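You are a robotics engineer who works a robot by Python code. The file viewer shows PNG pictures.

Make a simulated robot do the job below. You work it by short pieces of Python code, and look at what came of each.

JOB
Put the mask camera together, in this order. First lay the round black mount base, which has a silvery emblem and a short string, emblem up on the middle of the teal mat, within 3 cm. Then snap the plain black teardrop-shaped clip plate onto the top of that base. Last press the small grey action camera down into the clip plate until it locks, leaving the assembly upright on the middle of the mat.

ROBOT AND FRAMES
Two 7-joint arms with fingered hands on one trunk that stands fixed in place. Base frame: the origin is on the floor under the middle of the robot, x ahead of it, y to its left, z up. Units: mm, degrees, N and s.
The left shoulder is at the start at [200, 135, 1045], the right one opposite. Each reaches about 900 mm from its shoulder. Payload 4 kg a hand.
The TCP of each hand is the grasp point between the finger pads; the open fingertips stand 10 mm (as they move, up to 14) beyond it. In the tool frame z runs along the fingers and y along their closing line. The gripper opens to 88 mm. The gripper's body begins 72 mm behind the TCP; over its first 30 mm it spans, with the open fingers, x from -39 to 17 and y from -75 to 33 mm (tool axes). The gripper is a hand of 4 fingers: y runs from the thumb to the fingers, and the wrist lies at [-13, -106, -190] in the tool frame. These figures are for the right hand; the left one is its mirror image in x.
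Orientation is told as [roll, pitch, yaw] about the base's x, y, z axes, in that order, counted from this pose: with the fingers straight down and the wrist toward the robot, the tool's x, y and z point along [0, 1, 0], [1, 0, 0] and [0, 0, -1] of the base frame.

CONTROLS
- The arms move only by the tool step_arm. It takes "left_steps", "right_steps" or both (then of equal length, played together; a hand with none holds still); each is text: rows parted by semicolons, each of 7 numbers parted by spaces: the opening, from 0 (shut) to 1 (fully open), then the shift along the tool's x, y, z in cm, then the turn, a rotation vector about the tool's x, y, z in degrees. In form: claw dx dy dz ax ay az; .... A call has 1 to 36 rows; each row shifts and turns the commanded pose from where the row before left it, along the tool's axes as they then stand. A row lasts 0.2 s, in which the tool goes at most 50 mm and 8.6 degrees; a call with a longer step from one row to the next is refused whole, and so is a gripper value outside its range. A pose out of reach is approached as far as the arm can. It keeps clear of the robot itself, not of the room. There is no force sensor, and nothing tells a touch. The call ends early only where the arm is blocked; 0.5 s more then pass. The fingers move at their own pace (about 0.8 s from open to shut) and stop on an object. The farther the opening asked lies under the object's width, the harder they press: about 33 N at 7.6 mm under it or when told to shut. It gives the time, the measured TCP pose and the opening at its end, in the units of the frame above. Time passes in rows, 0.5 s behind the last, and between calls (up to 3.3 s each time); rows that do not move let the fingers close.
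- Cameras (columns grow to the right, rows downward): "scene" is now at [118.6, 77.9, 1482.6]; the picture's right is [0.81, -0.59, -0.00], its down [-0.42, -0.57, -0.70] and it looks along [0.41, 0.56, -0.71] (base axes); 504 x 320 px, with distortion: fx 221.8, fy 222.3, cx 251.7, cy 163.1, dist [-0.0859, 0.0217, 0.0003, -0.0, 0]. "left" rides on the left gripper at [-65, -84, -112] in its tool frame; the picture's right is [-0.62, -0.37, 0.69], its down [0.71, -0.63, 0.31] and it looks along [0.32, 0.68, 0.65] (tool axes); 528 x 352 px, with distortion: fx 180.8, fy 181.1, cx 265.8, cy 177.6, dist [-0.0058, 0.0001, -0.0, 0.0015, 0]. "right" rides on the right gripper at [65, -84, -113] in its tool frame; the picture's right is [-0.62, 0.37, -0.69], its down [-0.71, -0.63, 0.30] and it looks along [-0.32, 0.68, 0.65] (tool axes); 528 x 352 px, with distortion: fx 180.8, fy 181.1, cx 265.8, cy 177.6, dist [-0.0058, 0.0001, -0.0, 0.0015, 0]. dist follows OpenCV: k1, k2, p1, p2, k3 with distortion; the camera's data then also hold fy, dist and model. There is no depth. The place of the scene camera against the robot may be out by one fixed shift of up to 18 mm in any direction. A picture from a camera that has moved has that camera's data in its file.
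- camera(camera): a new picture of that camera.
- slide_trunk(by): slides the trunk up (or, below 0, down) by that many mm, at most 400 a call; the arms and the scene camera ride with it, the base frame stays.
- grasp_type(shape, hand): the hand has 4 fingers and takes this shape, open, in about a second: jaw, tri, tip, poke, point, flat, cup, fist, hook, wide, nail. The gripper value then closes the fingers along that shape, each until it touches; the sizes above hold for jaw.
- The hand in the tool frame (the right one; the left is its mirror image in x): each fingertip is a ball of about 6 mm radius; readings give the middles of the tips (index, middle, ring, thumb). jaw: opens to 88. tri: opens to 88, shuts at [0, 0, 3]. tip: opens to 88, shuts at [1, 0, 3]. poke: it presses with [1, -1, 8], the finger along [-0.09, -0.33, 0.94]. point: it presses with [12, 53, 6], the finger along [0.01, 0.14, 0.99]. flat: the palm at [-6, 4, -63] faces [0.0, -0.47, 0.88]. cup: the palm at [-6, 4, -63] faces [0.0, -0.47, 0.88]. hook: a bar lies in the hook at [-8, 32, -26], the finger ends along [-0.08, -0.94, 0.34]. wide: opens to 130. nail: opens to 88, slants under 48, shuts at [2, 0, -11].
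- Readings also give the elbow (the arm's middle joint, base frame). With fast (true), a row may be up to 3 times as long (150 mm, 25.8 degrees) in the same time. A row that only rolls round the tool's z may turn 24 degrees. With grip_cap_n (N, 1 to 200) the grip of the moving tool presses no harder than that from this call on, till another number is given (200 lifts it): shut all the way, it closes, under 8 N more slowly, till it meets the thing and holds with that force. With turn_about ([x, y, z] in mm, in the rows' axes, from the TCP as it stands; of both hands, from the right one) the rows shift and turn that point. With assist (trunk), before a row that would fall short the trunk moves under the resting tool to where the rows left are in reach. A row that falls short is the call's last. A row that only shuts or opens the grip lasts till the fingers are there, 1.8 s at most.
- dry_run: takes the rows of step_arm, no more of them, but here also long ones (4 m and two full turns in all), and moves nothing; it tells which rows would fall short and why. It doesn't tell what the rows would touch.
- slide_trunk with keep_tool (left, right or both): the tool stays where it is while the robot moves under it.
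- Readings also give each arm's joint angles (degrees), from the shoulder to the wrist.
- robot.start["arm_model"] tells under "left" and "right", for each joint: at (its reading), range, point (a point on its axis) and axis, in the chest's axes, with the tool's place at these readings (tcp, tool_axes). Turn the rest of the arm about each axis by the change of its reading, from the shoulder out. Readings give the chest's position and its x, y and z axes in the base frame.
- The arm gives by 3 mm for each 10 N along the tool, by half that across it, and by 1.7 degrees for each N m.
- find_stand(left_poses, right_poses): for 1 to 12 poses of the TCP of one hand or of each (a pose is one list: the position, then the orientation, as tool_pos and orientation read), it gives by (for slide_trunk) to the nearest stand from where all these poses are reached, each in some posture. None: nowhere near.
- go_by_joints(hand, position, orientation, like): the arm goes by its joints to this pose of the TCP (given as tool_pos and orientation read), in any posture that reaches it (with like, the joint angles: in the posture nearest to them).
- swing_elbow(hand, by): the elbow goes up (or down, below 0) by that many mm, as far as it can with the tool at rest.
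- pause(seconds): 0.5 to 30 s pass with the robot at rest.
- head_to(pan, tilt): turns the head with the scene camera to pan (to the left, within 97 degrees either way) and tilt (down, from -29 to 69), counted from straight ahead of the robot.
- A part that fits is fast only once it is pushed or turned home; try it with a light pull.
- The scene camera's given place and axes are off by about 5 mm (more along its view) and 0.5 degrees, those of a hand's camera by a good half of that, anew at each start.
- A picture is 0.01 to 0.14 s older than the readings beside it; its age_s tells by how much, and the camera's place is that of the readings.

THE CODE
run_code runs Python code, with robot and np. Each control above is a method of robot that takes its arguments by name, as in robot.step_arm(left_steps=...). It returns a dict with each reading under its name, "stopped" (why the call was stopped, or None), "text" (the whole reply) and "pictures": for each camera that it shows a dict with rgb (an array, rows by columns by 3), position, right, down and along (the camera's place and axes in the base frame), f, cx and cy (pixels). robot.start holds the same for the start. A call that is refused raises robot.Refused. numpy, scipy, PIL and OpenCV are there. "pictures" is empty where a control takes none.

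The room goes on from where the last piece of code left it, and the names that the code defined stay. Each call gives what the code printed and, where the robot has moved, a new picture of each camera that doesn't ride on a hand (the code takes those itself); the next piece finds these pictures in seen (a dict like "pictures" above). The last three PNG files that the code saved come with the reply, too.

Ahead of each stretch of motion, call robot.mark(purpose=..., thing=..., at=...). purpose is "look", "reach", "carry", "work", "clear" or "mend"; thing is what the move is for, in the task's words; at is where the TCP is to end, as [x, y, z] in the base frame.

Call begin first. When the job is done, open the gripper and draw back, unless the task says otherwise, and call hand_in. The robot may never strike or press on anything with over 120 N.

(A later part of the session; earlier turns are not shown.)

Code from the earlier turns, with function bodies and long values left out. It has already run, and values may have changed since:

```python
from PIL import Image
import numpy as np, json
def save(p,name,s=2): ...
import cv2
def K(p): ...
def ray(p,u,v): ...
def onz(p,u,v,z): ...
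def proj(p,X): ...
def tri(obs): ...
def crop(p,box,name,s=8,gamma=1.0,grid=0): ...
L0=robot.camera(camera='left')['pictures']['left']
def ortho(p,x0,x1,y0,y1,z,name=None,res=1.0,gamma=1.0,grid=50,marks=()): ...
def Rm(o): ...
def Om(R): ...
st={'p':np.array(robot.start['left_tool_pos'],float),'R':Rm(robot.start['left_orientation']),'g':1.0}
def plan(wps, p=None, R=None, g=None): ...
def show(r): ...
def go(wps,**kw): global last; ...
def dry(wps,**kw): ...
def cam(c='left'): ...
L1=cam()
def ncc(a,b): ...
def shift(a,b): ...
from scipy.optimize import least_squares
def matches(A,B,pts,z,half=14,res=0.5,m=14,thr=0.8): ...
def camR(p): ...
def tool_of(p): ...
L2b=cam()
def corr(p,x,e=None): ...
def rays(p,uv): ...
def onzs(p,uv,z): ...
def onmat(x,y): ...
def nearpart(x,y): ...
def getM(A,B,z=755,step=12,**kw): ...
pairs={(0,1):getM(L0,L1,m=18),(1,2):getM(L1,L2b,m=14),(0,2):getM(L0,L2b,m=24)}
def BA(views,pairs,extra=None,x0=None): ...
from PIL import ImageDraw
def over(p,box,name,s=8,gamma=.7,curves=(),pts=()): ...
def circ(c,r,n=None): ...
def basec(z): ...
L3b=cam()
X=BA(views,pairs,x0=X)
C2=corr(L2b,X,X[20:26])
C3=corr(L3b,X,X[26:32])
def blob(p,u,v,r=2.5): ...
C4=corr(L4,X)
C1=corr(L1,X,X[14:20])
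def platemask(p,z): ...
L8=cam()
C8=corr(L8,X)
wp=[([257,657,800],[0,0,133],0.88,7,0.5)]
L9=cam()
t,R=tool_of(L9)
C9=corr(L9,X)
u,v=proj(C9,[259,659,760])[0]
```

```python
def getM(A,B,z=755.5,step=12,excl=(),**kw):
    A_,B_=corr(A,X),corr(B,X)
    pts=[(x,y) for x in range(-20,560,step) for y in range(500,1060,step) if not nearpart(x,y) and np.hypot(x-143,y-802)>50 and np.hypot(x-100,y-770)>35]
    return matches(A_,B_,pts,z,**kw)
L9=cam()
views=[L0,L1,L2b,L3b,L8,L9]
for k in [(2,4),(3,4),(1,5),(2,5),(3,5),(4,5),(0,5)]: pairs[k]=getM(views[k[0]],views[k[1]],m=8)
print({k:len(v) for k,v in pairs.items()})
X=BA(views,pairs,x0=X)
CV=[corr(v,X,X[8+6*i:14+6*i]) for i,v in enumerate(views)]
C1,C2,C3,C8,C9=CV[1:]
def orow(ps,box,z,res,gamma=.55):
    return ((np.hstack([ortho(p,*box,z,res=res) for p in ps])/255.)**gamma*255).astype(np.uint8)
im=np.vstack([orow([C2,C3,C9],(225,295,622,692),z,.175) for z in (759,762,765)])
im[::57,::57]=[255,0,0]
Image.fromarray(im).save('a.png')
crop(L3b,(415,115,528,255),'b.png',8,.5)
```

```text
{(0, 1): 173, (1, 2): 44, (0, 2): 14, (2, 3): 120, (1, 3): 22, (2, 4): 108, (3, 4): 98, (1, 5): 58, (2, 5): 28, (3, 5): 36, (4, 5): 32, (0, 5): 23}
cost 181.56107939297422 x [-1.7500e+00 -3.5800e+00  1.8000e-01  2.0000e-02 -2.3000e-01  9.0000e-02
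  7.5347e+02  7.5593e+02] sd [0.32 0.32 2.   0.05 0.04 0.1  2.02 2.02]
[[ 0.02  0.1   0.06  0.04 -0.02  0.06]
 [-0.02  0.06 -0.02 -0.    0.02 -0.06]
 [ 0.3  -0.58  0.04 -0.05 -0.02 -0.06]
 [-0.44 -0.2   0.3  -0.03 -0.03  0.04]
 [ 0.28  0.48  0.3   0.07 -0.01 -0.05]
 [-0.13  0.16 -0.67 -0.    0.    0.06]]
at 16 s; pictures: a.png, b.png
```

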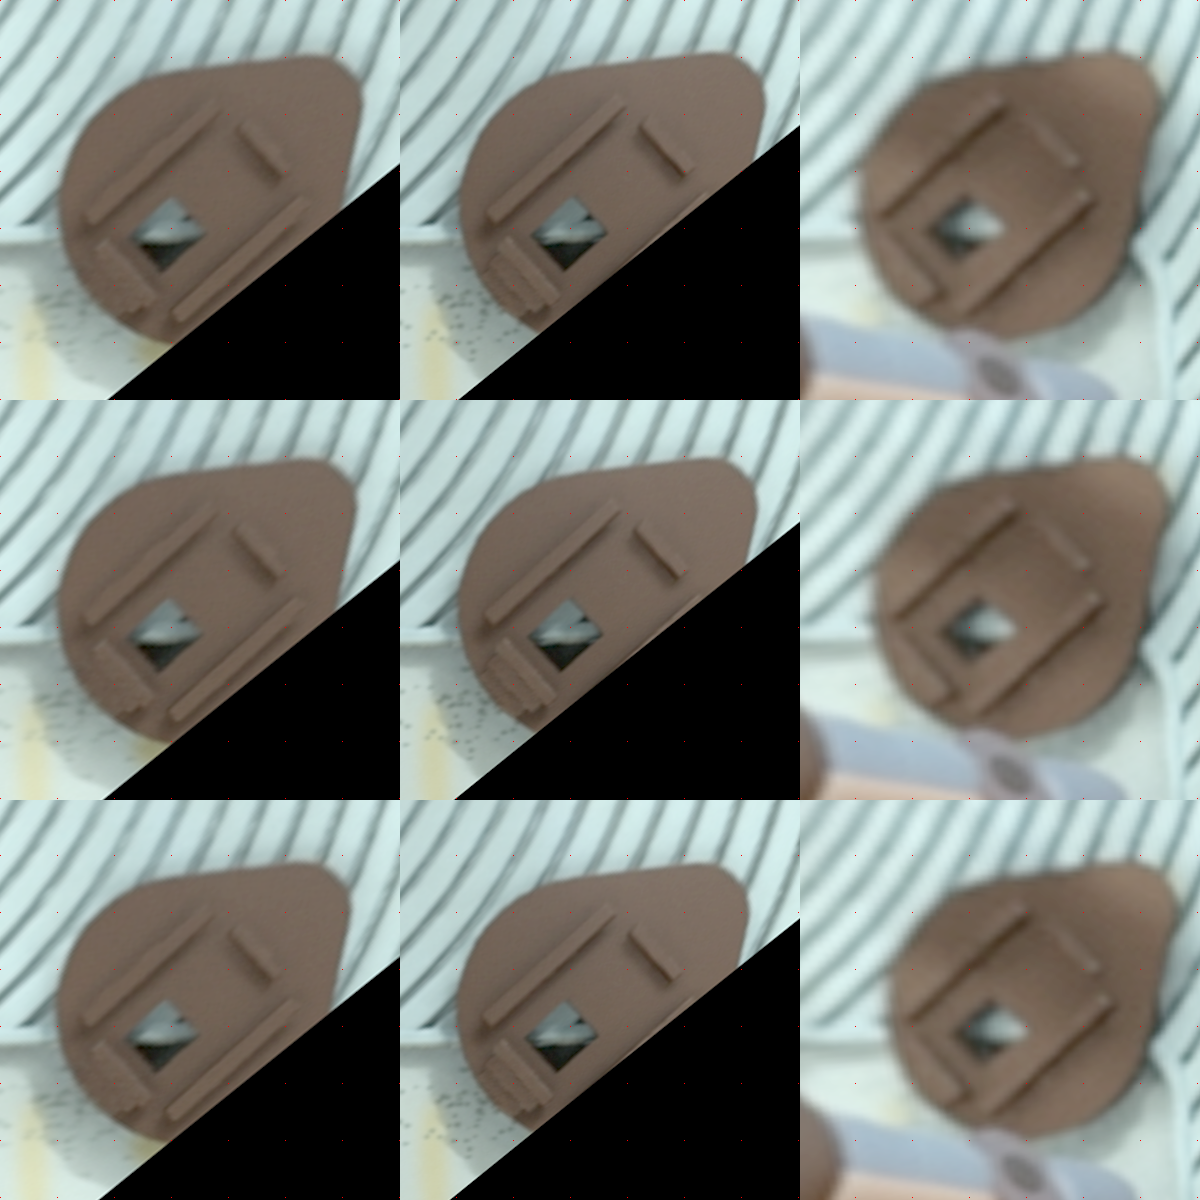

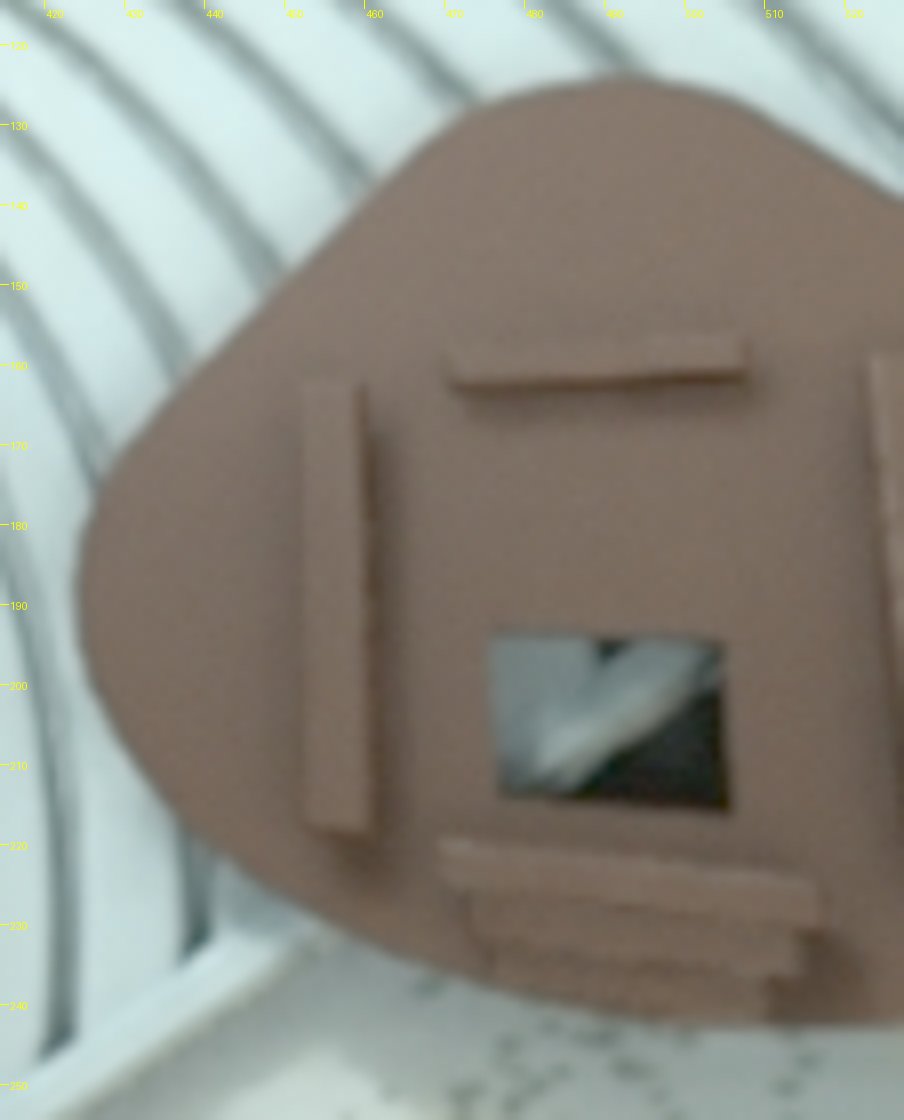

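```python
from scipy.ndimage import map_coordinates
from scipy.spatial import ConvexHull
def outline(c,th,R,r,d,z,n=72):
    t=np.linspace(0,2*np.pi,n,endpoint=False)
    P=np.vstack([np.c_[R*np.cos(t),R*np.sin(t)],np.c_[d+r*np.cos(t),r*np.sin(t)]])
    P=P[ConvexHull(P).vertices]; a=np.radians(th)
    P=P@np.array([[np.cos(a),np.sin(a)],[-np.sin(a),np.cos(a)]])+np.array(c[:2])
    P=np.c_[P,np.full(len(P),z)]; return np.vstack([P,P[:1]])
def edgepts(p,c,z,rmin=15,rmax=44,skip=None):
    ch=p['rgb'][...,1].astype(float); out=[]
    for a in range(0,360,4):
        if skip and skip(a): continue
        rr=np.arange(rmin,rmax,.1); P=np.c_[c[0]+rr*np.cos(np.radians(a)),c[1]+rr*np.sin(np.radians(a)),np.full(len(rr),z)]
        uv=proj(p,P); ok=(uv[:,0]<525)&(uv[:,1]<349)
        v=map_coordinates(ch,[uv[:,1],uv[:,0]],order=3,mode='nearest')
        i=np.argmax(v>115)
        if i<30 or i+25>=len(v) or not ok[i+15]: continue
        lo=np.median(v[i-28:i-15]); hi=v[i:i+20].max(); j=i-15+np.argmax(v[i-15:]>(lo+hi)/2)
        out.append(uv[j])
    return np.array(out)
E={1:edgepts(C1,(258,656),760),2:edgepts(C2,(258,656),760),3:edgepts(C3,(258,656),760),9:edgepts(C9,(258,656),760,skip=lambda a:235<a<275)}
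CC={1:C1,2:C2,3:C3,9:C9}
def sdist(poly,q):
    H=ConvexHull(poly); return (q@H.equations[:,:2].T+H.equations[:,2]).max(1)
def rs(x):
    out=[]
    for k,e in E.items():
        P=np.vstack([outline(x[:2],x[2],x[3],x[4],x[5],x[6]),outline(x[:2],x[2],x[3],x[4],x[5],x[7])])
        out.append(sdist(proj(CC[k],P),e))
    return np.concatenate(out)
s=least_squares(rs,[258,656,43,23,8,26,761,757],loss='soft_l1',f_scale=.4,diff_step=1e-5); PL=s.x; print(np.round(PL,2),np.std(rs(PL)),len(rs(PL)))
over(C9,(270,175,340,255),'a.png',12,.55,[outline(PL[:2],*PL[2:6],PL[6]),outline(PL[:2],*PL[2:6],PL[7])])
over(C2,(430,155,528,260),'b.png',10,.55,[outline(PL[:2],*PL[2:6],PL[6]),outline(PL[:2],*PL[2:6],PL[7])])
def rortho(p,c,th,z,w=40,h=30,res=.1,gamma=.55,name=None,grid=5,x0=None):
    x0=-w if x0 is None else x0
    xs=np.arange(x0,w,res);ys=np.arange(h,-h,-res);A,B=np.meshgrid(xs,ys);a=np.radians(th)
    P=np.c_[(c[0]+A*np.cos(a)-B*np.sin(a)).ravel(),(c[1]+A*np.sin(a)+B*np.cos(a)).ravel(),np.full(A.size,z)]
    Xc=P-p['position']; al=Xc@p['along']; xn=(Xc@p['right'])/al; yn=(Xc@p['down'])/al
    k1,k2,p1,p2,k3=p['dist']; r2=xn*xn+yn*yn; g=1+k1*r2+k2*r2*r2
    u=p['f']*(xn*g+2*p1*xn*yn+p2*(r2+2*xn*xn))+p['cx']; v=p['fy']*(yn*g+p1*(r2+2*yn*yn)+2*p2*xn*yn)+p['cy']
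    im=cv2.remap(p['rgb'],u.reshape(A.shape).astype(np.float32),v.reshape(A.shape).astype(np.float32),cv2.INTER_CUBIC)
    im=Image.fromarray(((im/255.)**gamma*255).astype(np.uint8)); d=ImageDraw.Draw(im)
    for x in range(int(np.ceil(x0/grid))*grid,w,grid):
        d.text(((x-x0)/res+2,2),str(x),fill='red')
        for y in range(-(h//grid)*grid,h,grid):
            Xp,Yp=(x-x0)/res,(h-y)/res; k=5 if x==0 and y==0 else 1; d.line([(Xp-k,Yp),(Xp+k,Yp)],fill='red'); d.line([(Xp,Yp-k),(Xp,Yp+k)],fill='red')
    for y in range(-(h//grid)*grid,h,grid): d.text((2,(h-y)/res-4),str(y),fill='red')
    if name: im.save(name)
    return np.array(im)
Image.fromarray(np.vstack([np.hstack([rortho(C2,PL,PL[2],761,x0=-30,res=.11),rortho(C3,PL,PL[2],761,x0=-30,res=.11)]),np.hstack([rortho(C9,PL,PL[2],761,x0=-30,res=.11),rortho(C1,PL,PL[2],761,x0=-30,res=.11)])])).save('c.png')
```

```text
[259.51 654.51  44.77  25.63   8.96  28.06 759.74 755.38] 2.879402813799656 286
at 16 s; pictures: a.png, b.png, c.png
```

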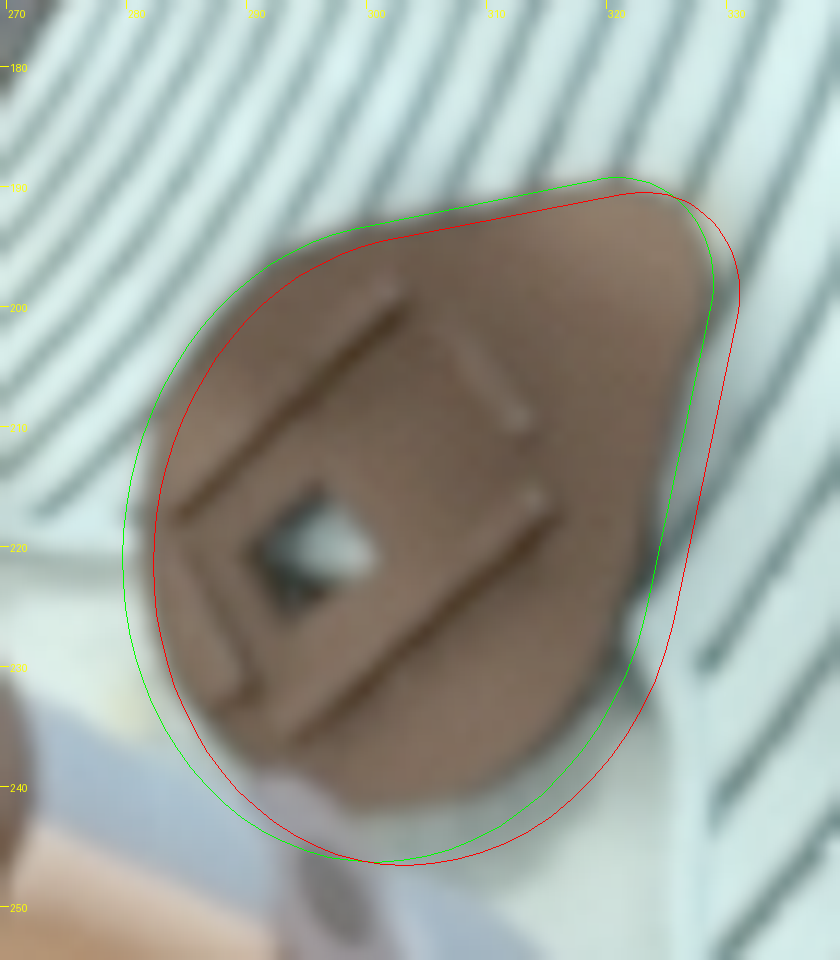

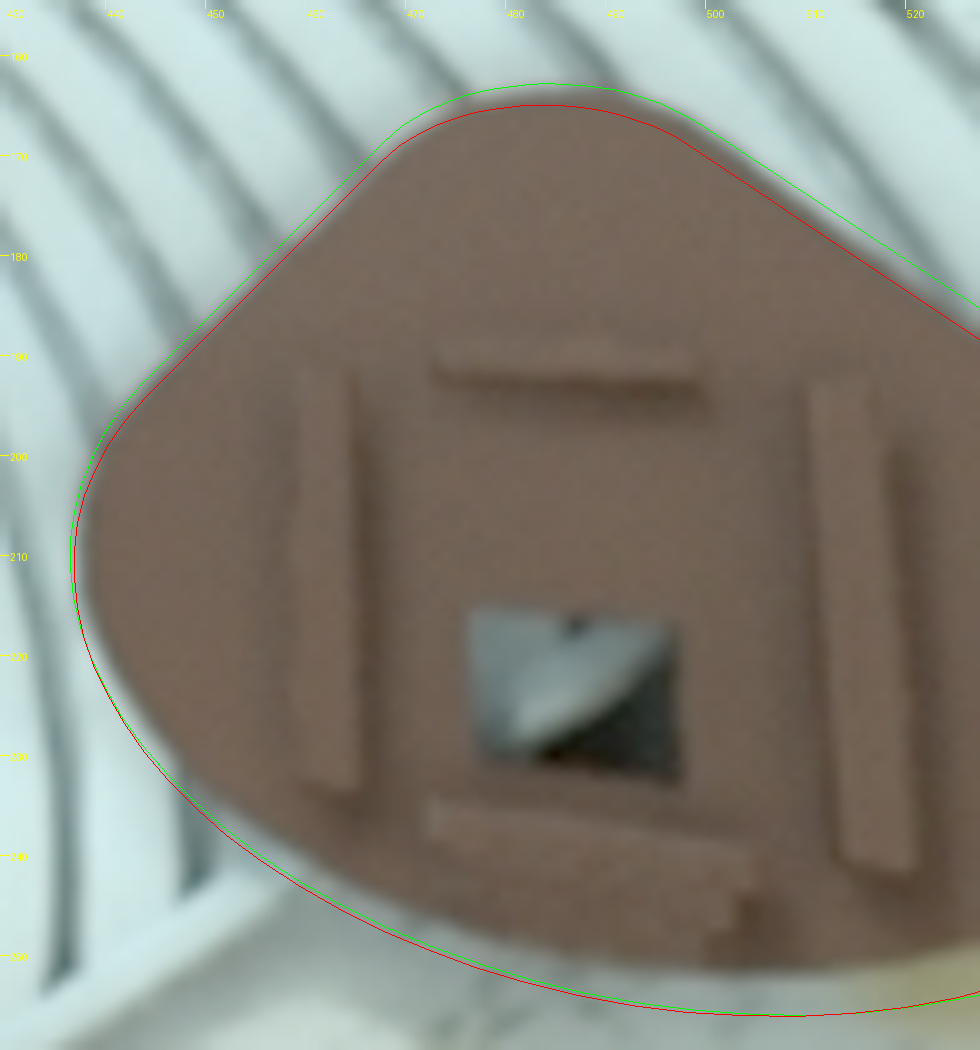

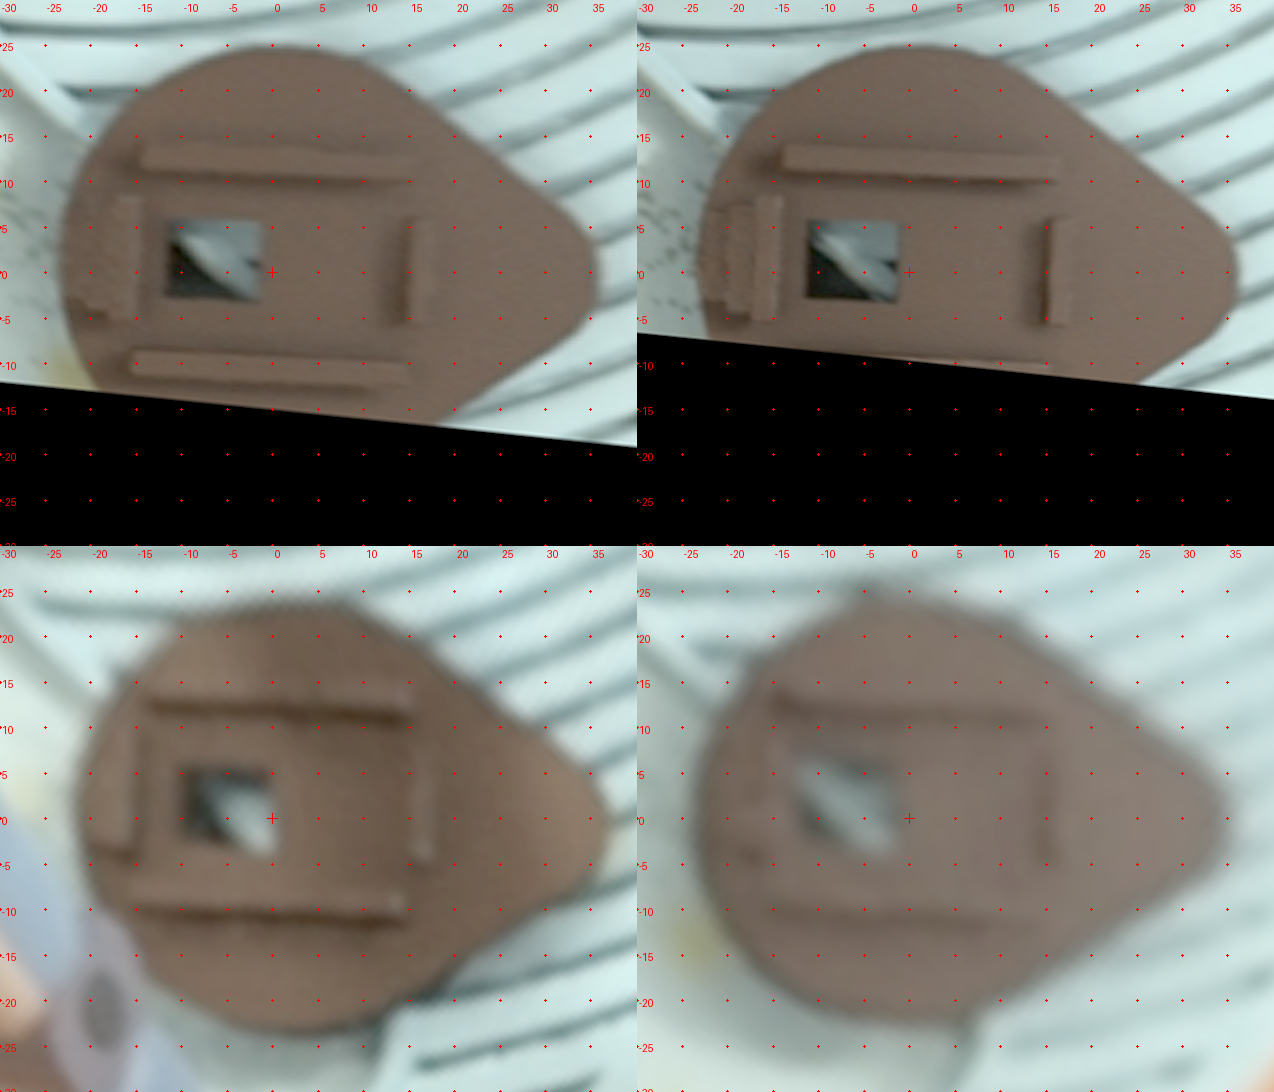

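```python
pc=np.array([259.15,655.6])
def look(name=None,box=(220,130,350,280),s=7,gamma=.6,curves=(),tipc=False):
    L=cam(); t,R=tool_of(L); print('tool',np.round(t,2),np.round(Om(R),2),'err',np.round(t-st['p'],2))
    C=corr(L,X)
    if name:
        cv=list(curves)
        if tipc: cv+=[circ(t+R@np.array(q),6,t+R@np.array(q)-C['position']) for q in last['left_fingertips']]
        over(C,box,name,s,gamma,cv)
    return C
robot.mark(purpose='reach',thing='black teardrop-shaped clip plate',at=[259,656,767])
r=go([([260.1,656.2,769],[0,-1.5,133],0.88,3,0.7)])
C10=look('a.png',curves=[outline(pc,43,23.8,8.5,26.5,759.5)])
ortho(C10,200,320,600,720,755.9,'b.png',res=.13,gamma=.8,grid=10)
```

```text
t 17.2 stop None pos [258.0, 654.5, 773.5] ori [0.0, -1.4, 133.3] w 77.2 | cmd [260.1 656.2 769. ] [  0.   -1.5 133. ] g 0.88
  tips [[-8.3, 44.0, 4.0], [8.4, 44.6, 3.3], [21.2, -6.0, -47.3], [1.6, -46.5, 2.4]] joints [45.3, 58.2, -37.5, 109.4, 129.8, -6.0, -60.4] elbow [408.5, 378.8, 1209.5] chest [200.7, 0.5, 1044.5]
tool [259.03 655.57 773.46] [-6.0000e-02 -1.3200e+00  1.3321e+02] err [-1.07 -0.63  4.46]
at 17 s; pictures: scene, a.png, b.png
```

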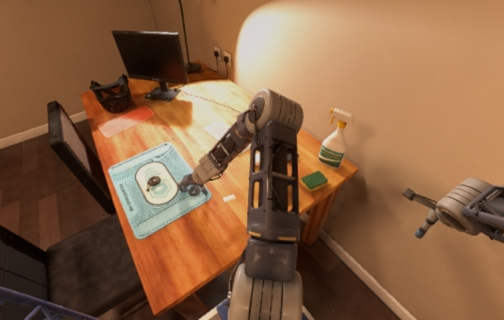

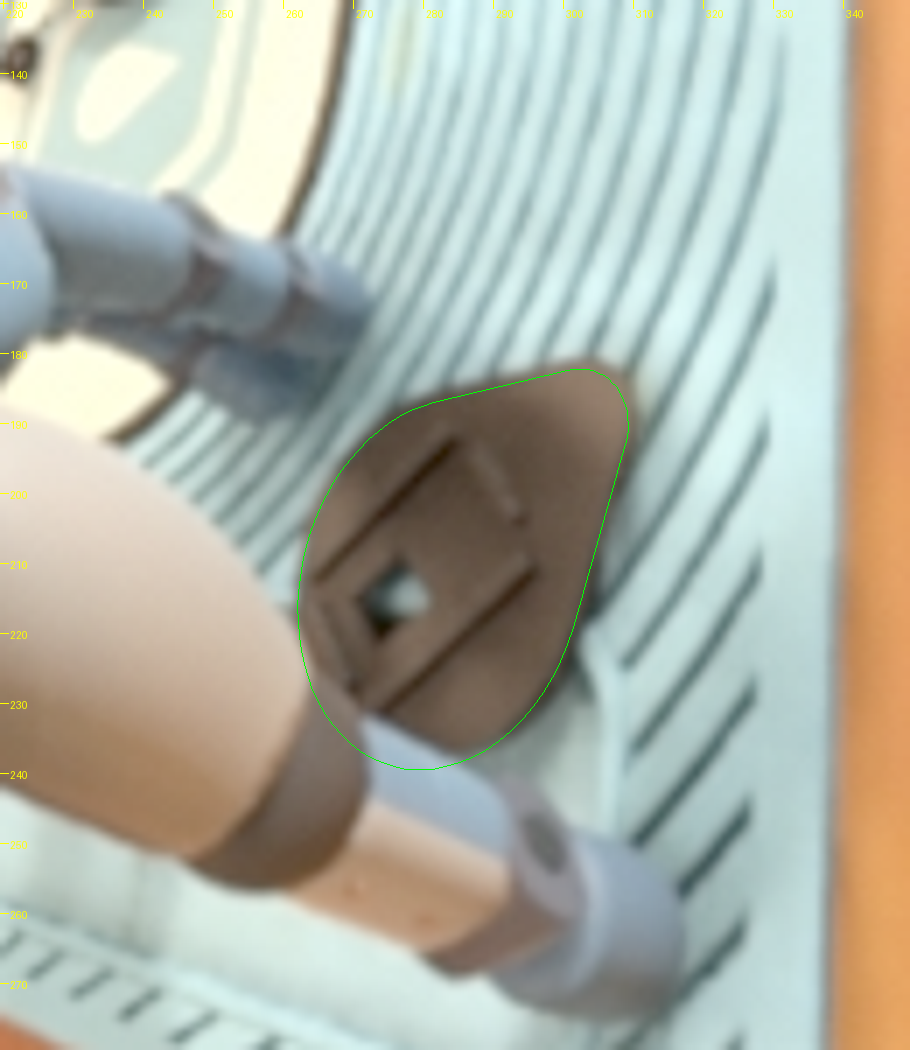

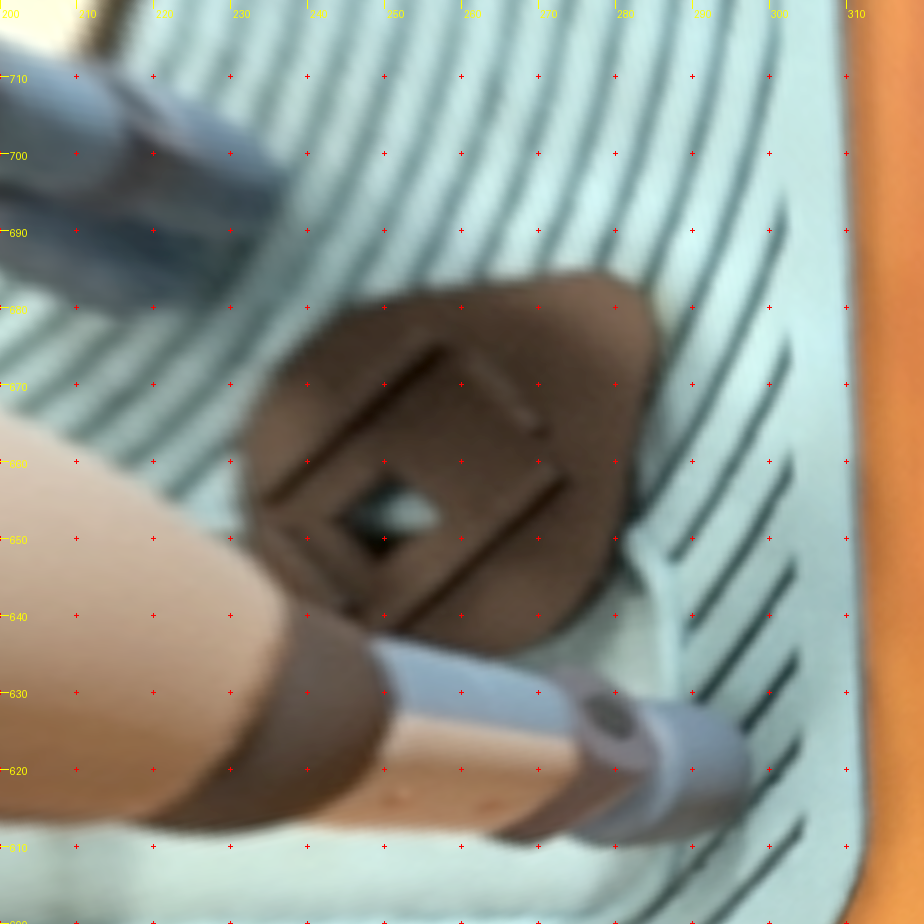

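```python
r=go([([260.1,656.2,773.0],None,0.88,1),(None,None,0.0,1),(None,None,0.0,2)],grip_cap_n=7)
C11=look('a.png',curves=[outline(pc,43,23.8,8.5,26.5,759.5)])
ortho(C11,200,320,600,720,755.9,'b.png',res=.13,gamma=.8,grid=10)
```

```text
t 18.5 stop None pos [258.9, 654.4, 773.8] ori [0.0, -1.0, 133.0] w 51.8 | cmd [260.1 656.2 773. ] [  0.   -1.5 133. ] g 0.00
  tips [[-8.0, 30.2, 3.6], [6.7, 31.5, 2.9], [21.2, -6.0, -47.3], [0.5, -34.5, 2.0]] joints [45.9, 57.6, -36.8, 109.4, 129.5, -6.2, -60.8] elbow [406.9, 377.7, 1210.9] chest [200.8, 0.6, 1044.4]
tool [257.98 654.97 774.93] [-9.0000e-02 -9.2000e-01  1.3294e+02] err [-2.12 -1.23  1.93]
at 19 s; pictures: scene, a.png, b.png
```

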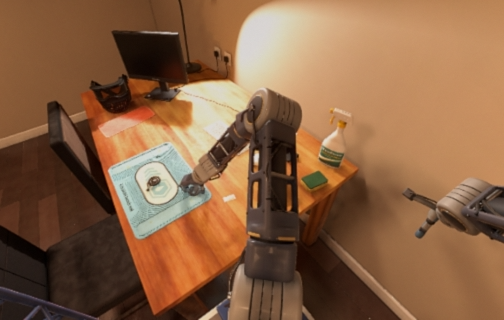

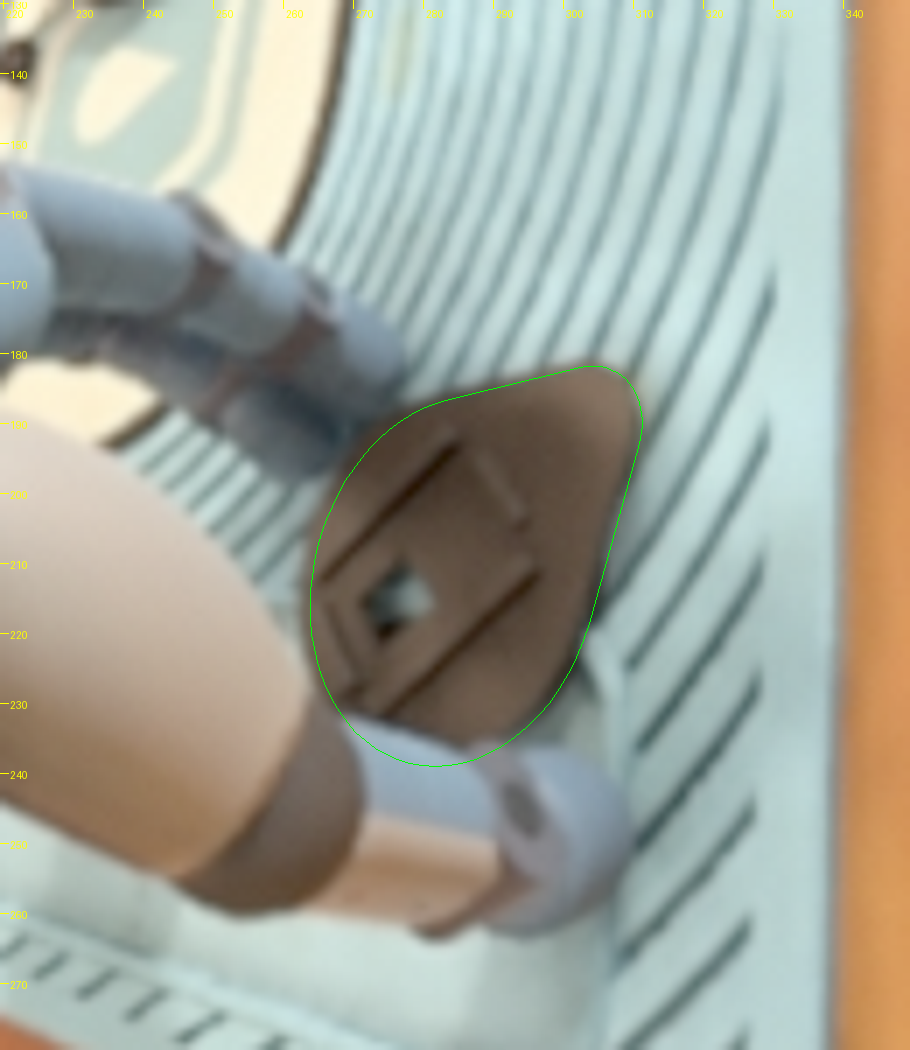

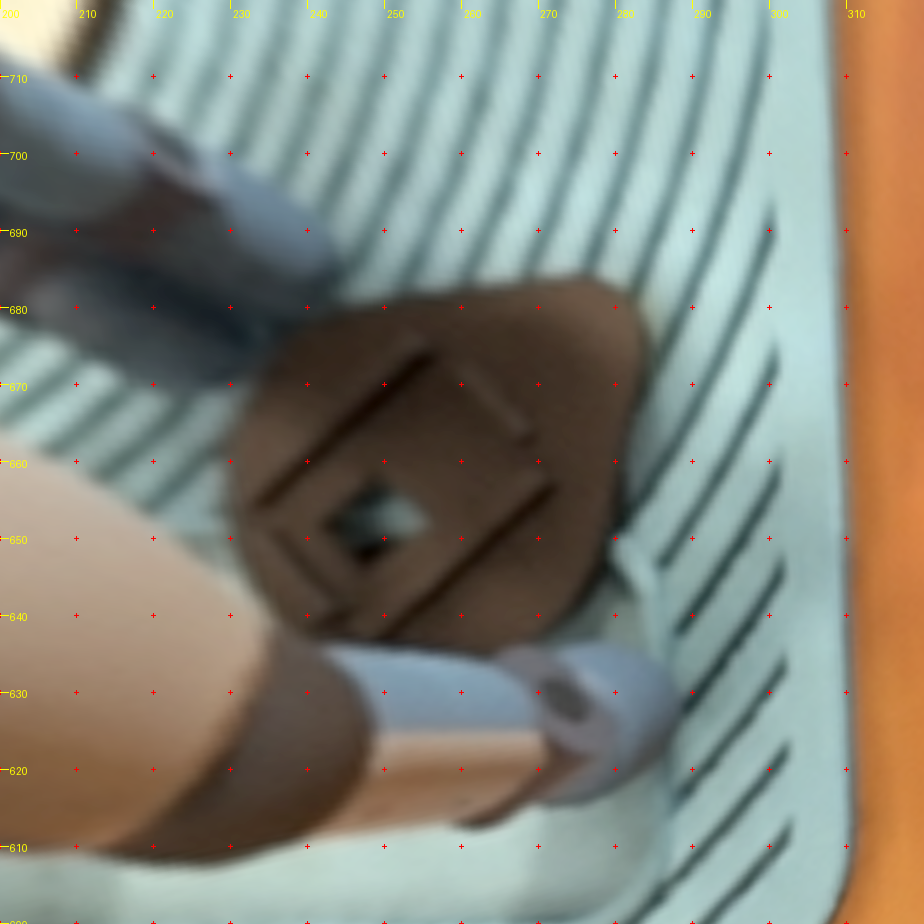

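```python
r=go([([260.1,656.2,773.6],None,0.0,1),(None,None,0.0,3)],grip_cap_n=8)
C12=look('a.png',curves=[outline(pc,43,23.8,8.5,26.5,759.5)])
```

```text
t 19.9 stop None pos [259.2, 653.6, 774.6] ori [0.1, -1.5, 133.1] w 39.8 | cmd [260.1 656.2 773.6] [  0.   -1.5 133. ] g 0.00
  tips [[-7.1, 21.0, 2.7], [7.4, 22.2, 3.5], [21.3, -5.3, -51.3], [1.6, -32.6, 2.2]] joints [45.7, 57.7, -37.1, 109.2, 129.5, -6.4, -60.7] elbow [407.8, 383.9, 1209.6] chest [200.7, 0.5, 1044.4]
tool [257.91 656.76 776.12] [ 1.2000e-01 -1.3500e+00  1.3295e+02] err [-2.19  0.56  2.52]
at 20 s; pictures: scene, a.png
```

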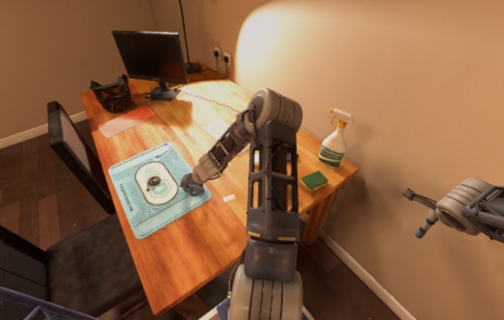

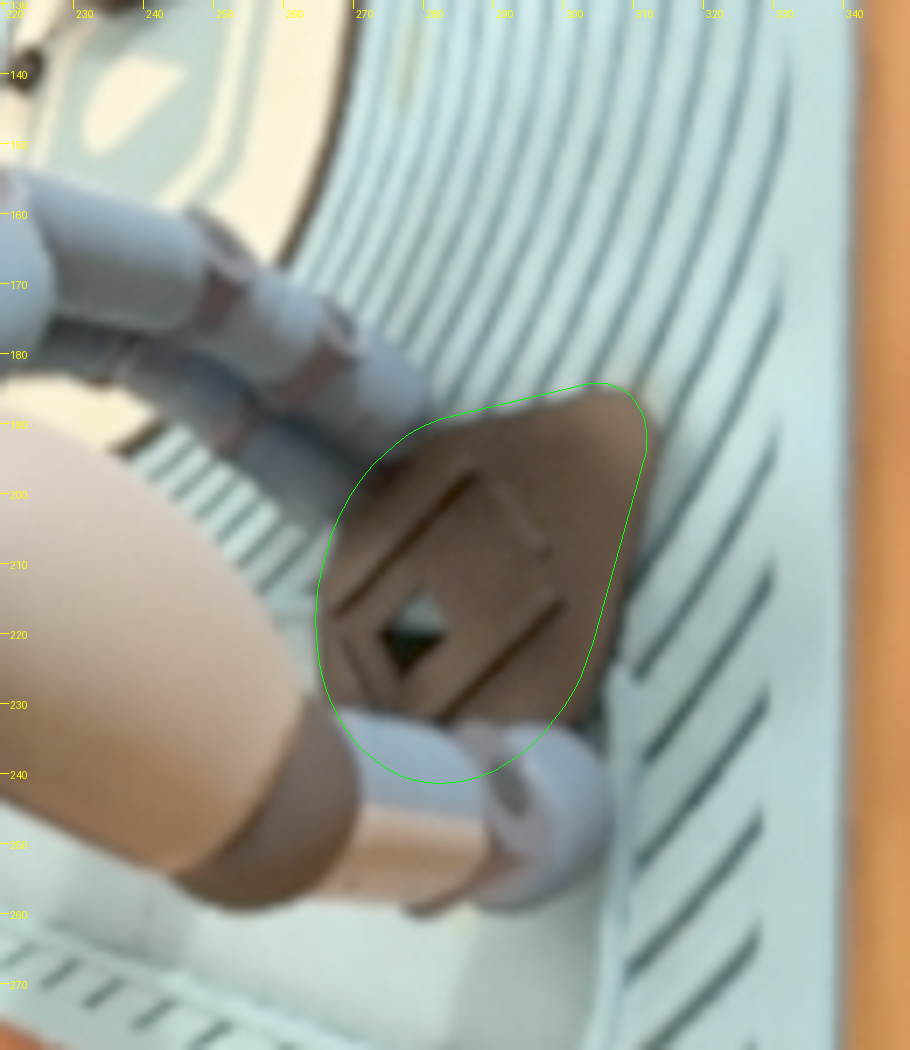

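```python
robot.mark(purpose='carry',thing='black teardrop-shaped clip plate',at=[143,802,787])
r=go([([260.1,656.2,782],None,0.0,2)])
C13=look('a.png',curves=[outline(pc,43,23.8,8.5,26.5,759.5)])
```

```text
t 20.7 stop None pos [260.5, 654.8, 782.6] ori [0.1, -1.5, 133.1] w 31.4 | cmd [260.1 656.2 782. ] [  0.   -1.5 133. ] g 0.00
  tips [[-7.4, 17.1, 3.5], [7.5, 19.1, 2.1], [21.0, -4.6, -52.1], [-0.4, -23.9, 2.5]] joints [46.1, 56.3, -36.5, 109.5, 129.0, -7.5, -61.2] elbow [403.4, 377.8, 1218.9] chest [200.8, 0.7, 1044.3]
tool [259.21 657.3  784.09] [ 4.0000e-02 -1.4600e+00  1.3291e+02] err [-0.89  1.1   2.09]
at 21 s; pictures: scene, a.png
```

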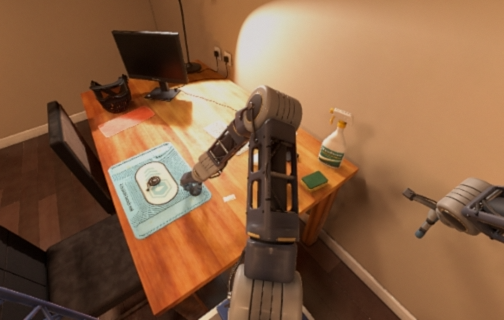

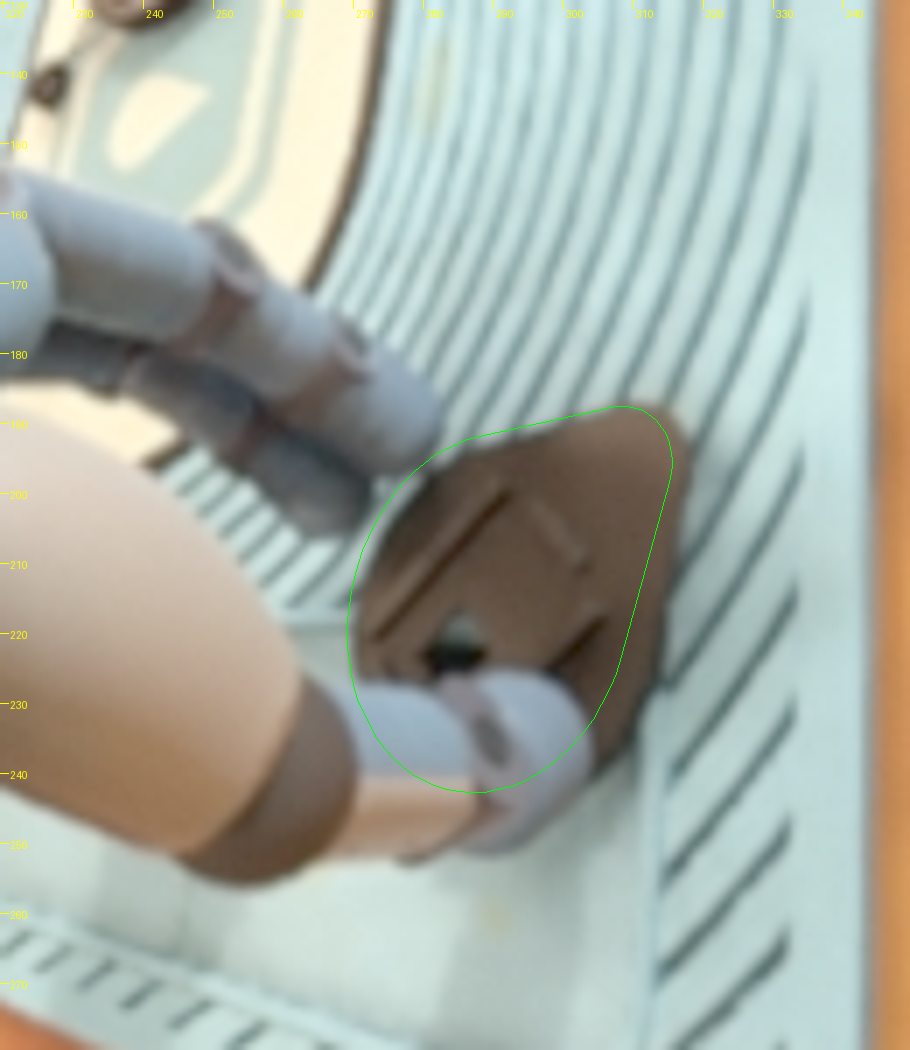

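```python
robot.mark(purpose='mend',thing='black teardrop-shaped clip plate',at=[261,653,775])
r=robot.grasp_type(shape='nail',hand='left'); st['g']=1.0; show(r); last=r
r=go([([262,653.5,784],[0,0,133],0.64,1),(None,None,0.64,1)])
C14=look('a.png',curves=[outline(pc,43,23.8,8.5,26.5,759.5)],tipc=True)
def reg(C,z=755.9,box=(215,305,690,760),ref=None):
    ref=ref or C2
    a=ortho(ref,*box,z,res=.25); b=ortho(C,*box,z,res=.25); return shift(a,b)
ortho(C14,200,320,600,720,755.9,'b.png',res=.13,gamma=.8,grid=10)
```

```text
t 21.6 stop None pos [260.5, 655.0, 782.7] ori [0.1, -1.5, 133.1] w 75.6 | cmd [260.1 656.2 782. ] [  0.   -1.5 133. ] g 1.00
  tips [[-1.9, 48.6, 1.8], [8.2, -2.6, -37.1], [21.2, -5.7, -46.7], [0.3, -47.2, 2.0]] joints [46.1, 56.3, -36.5, 109.5, 129.0, -7.5, -61.2] elbow [403.5, 377.3, 1217.7] chest [200.8, 0.6, 1044.3]
t 22.5 stop None pos [260.0, 652.6, 784.9] ori [-0.2, 0.0, 133.1] w 59.2 | cmd [262.  653.5 784. ] [  0.   0. 133.] g 0.64
  tips [[0.0, 32.4, -3.9], [7.1, -2.7, -40.1], [21.2, -5.7, -46.7], [0.2, -35.5, -3.8]] joints [47.2, 55.0, -35.4, 109.7, 133.8, -7.6, -67.0] elbow [399.2, 381.1, 1227.0] chest [200.8, 0.6, 1044.6]
tool [260.36 654.09 784.69] [-1.7000e-01 -2.0000e-02  1.3305e+02] err [-1.64  0.59  0.69]
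at 23 s; pictures: scene, a.png, b.png
```

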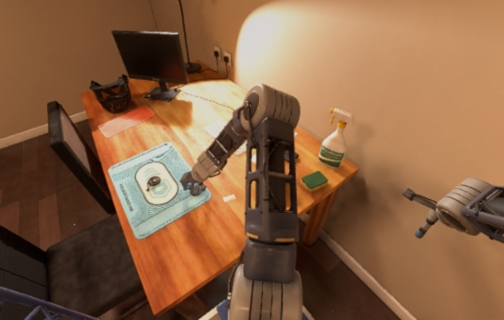

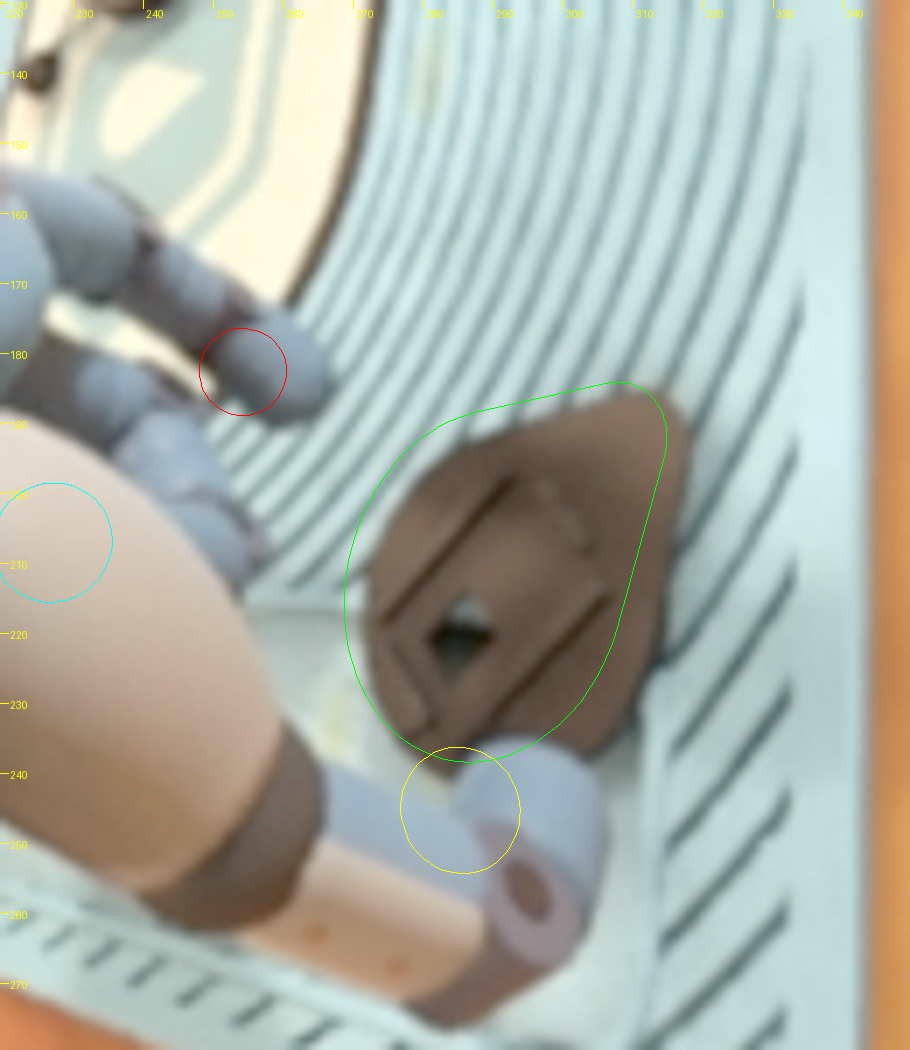

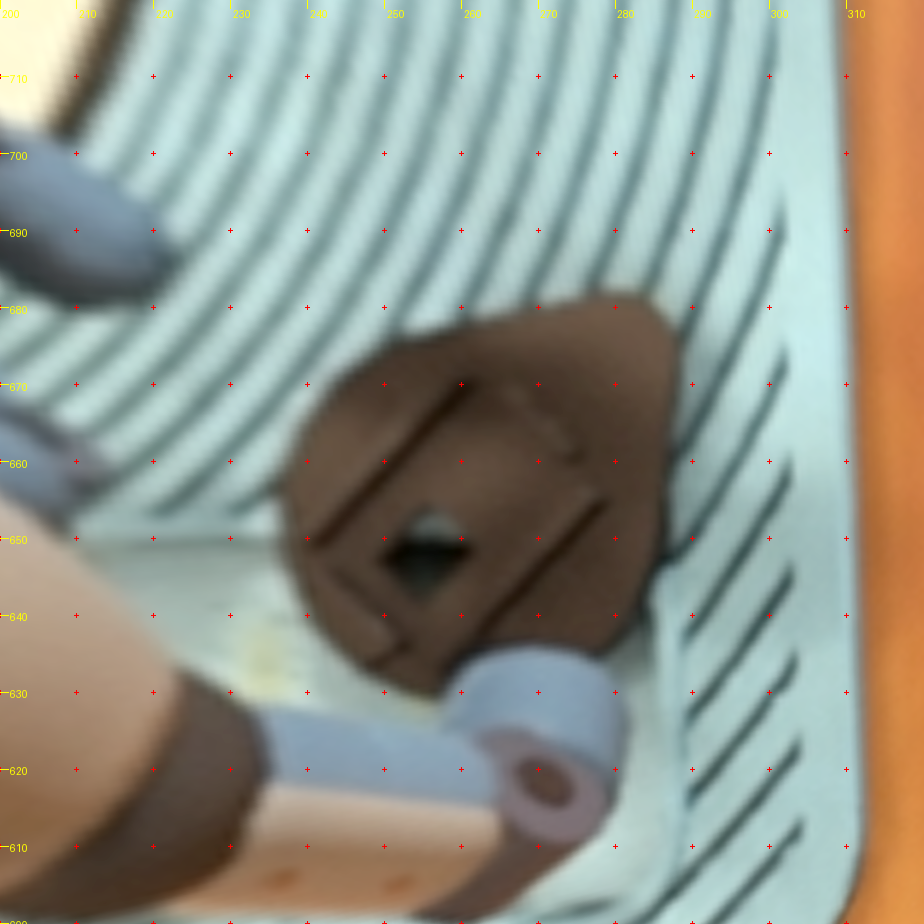

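```python
from scipy.optimize import minimize
def samp(p,P):
    uv=proj(p,P); g=cv2.GaussianBlur(p['rgb'][...,1].astype(np.float32),(0,0),.5); return map_coordinates(g,[uv[:,1],uv[:,0]],order=1,mode='nearest'),uv
def toolxy(C,uv,x=0):
    t,R=tool_of(C); o=R.T@(C['position']-t); d=R.T@ray(C,*uv); return np.round(o+d*(x-o[0])/d[0],1)
print('thumb',[toolxy(C14,q) for q in [(293,235),(285,240),(304,242),(306,250),(300,265)]])
print('index',[toolxy(C14,q) for q in [(267,184),(265,189),(259,190),(264,177)]])
def rails(c,th,z=761):
    a=np.radians(th);M=np.array([[np.cos(a),np.sin(a)],[-np.sin(a),np.cos(a)]]);out=[]
    for (x0,x1,y0,y1) in [(-15,15,9.7,12.7),(-15,15,-12.7,-9.7),(14.6,17,-6,6),(-17.5,-14.7,-7,7)]:
        P=np.array([[x0,y0],[x1,y0],[x1,y1],[x0,y1],[x0,y0]])@M+np.array(c[:2]); out.append(np.c_[P,np.full(5,z)])
    return out
def hole(c,th,z=759.5):
    a=np.radians(th);M=np.array([[np.cos(a),np.sin(a)],[-np.sin(a),np.cos(a)]])
    P=np.array([[-12,-4.5],[-1.5,-4.5],[-1.5,4.5],[-12,4.5],[-12,-4.5]])@M+np.array(c[:2]); return np.c_[P,np.full(5,z)]
Image.fromarray(np.vstack([np.hstack([rortho(C2,pc,43,761,x0=-30,res=.11),rortho(C10,pc,43,761,x0=-30,res=.11)]),np.hstack([rortho(C14,(264,652.5),48,761,x0=-30,res=.11),rortho(C9,pc,43,761,x0=-30,res=.11)])])).save('c.png')
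crop(C14,(235,160,325,280),'a.png',9,.8)
```

```text
thumb [array([  0. , -25.1,  13.5]), array([  0. , -31.2,  -1.2]), array([  0. , -30.7,  24.4]), array([  0. , -38.2,  20.3]), array([  0. , -50.3,   1.4])]
index [array([ 0. , 40. , 18.2]), array([ 0. , 28.4,  9. ]), array([ 0. , 22.6, -2.1]), array([ 0. , 53. , 20.3])]
at 23 s; pictures: c.png, a.png
```

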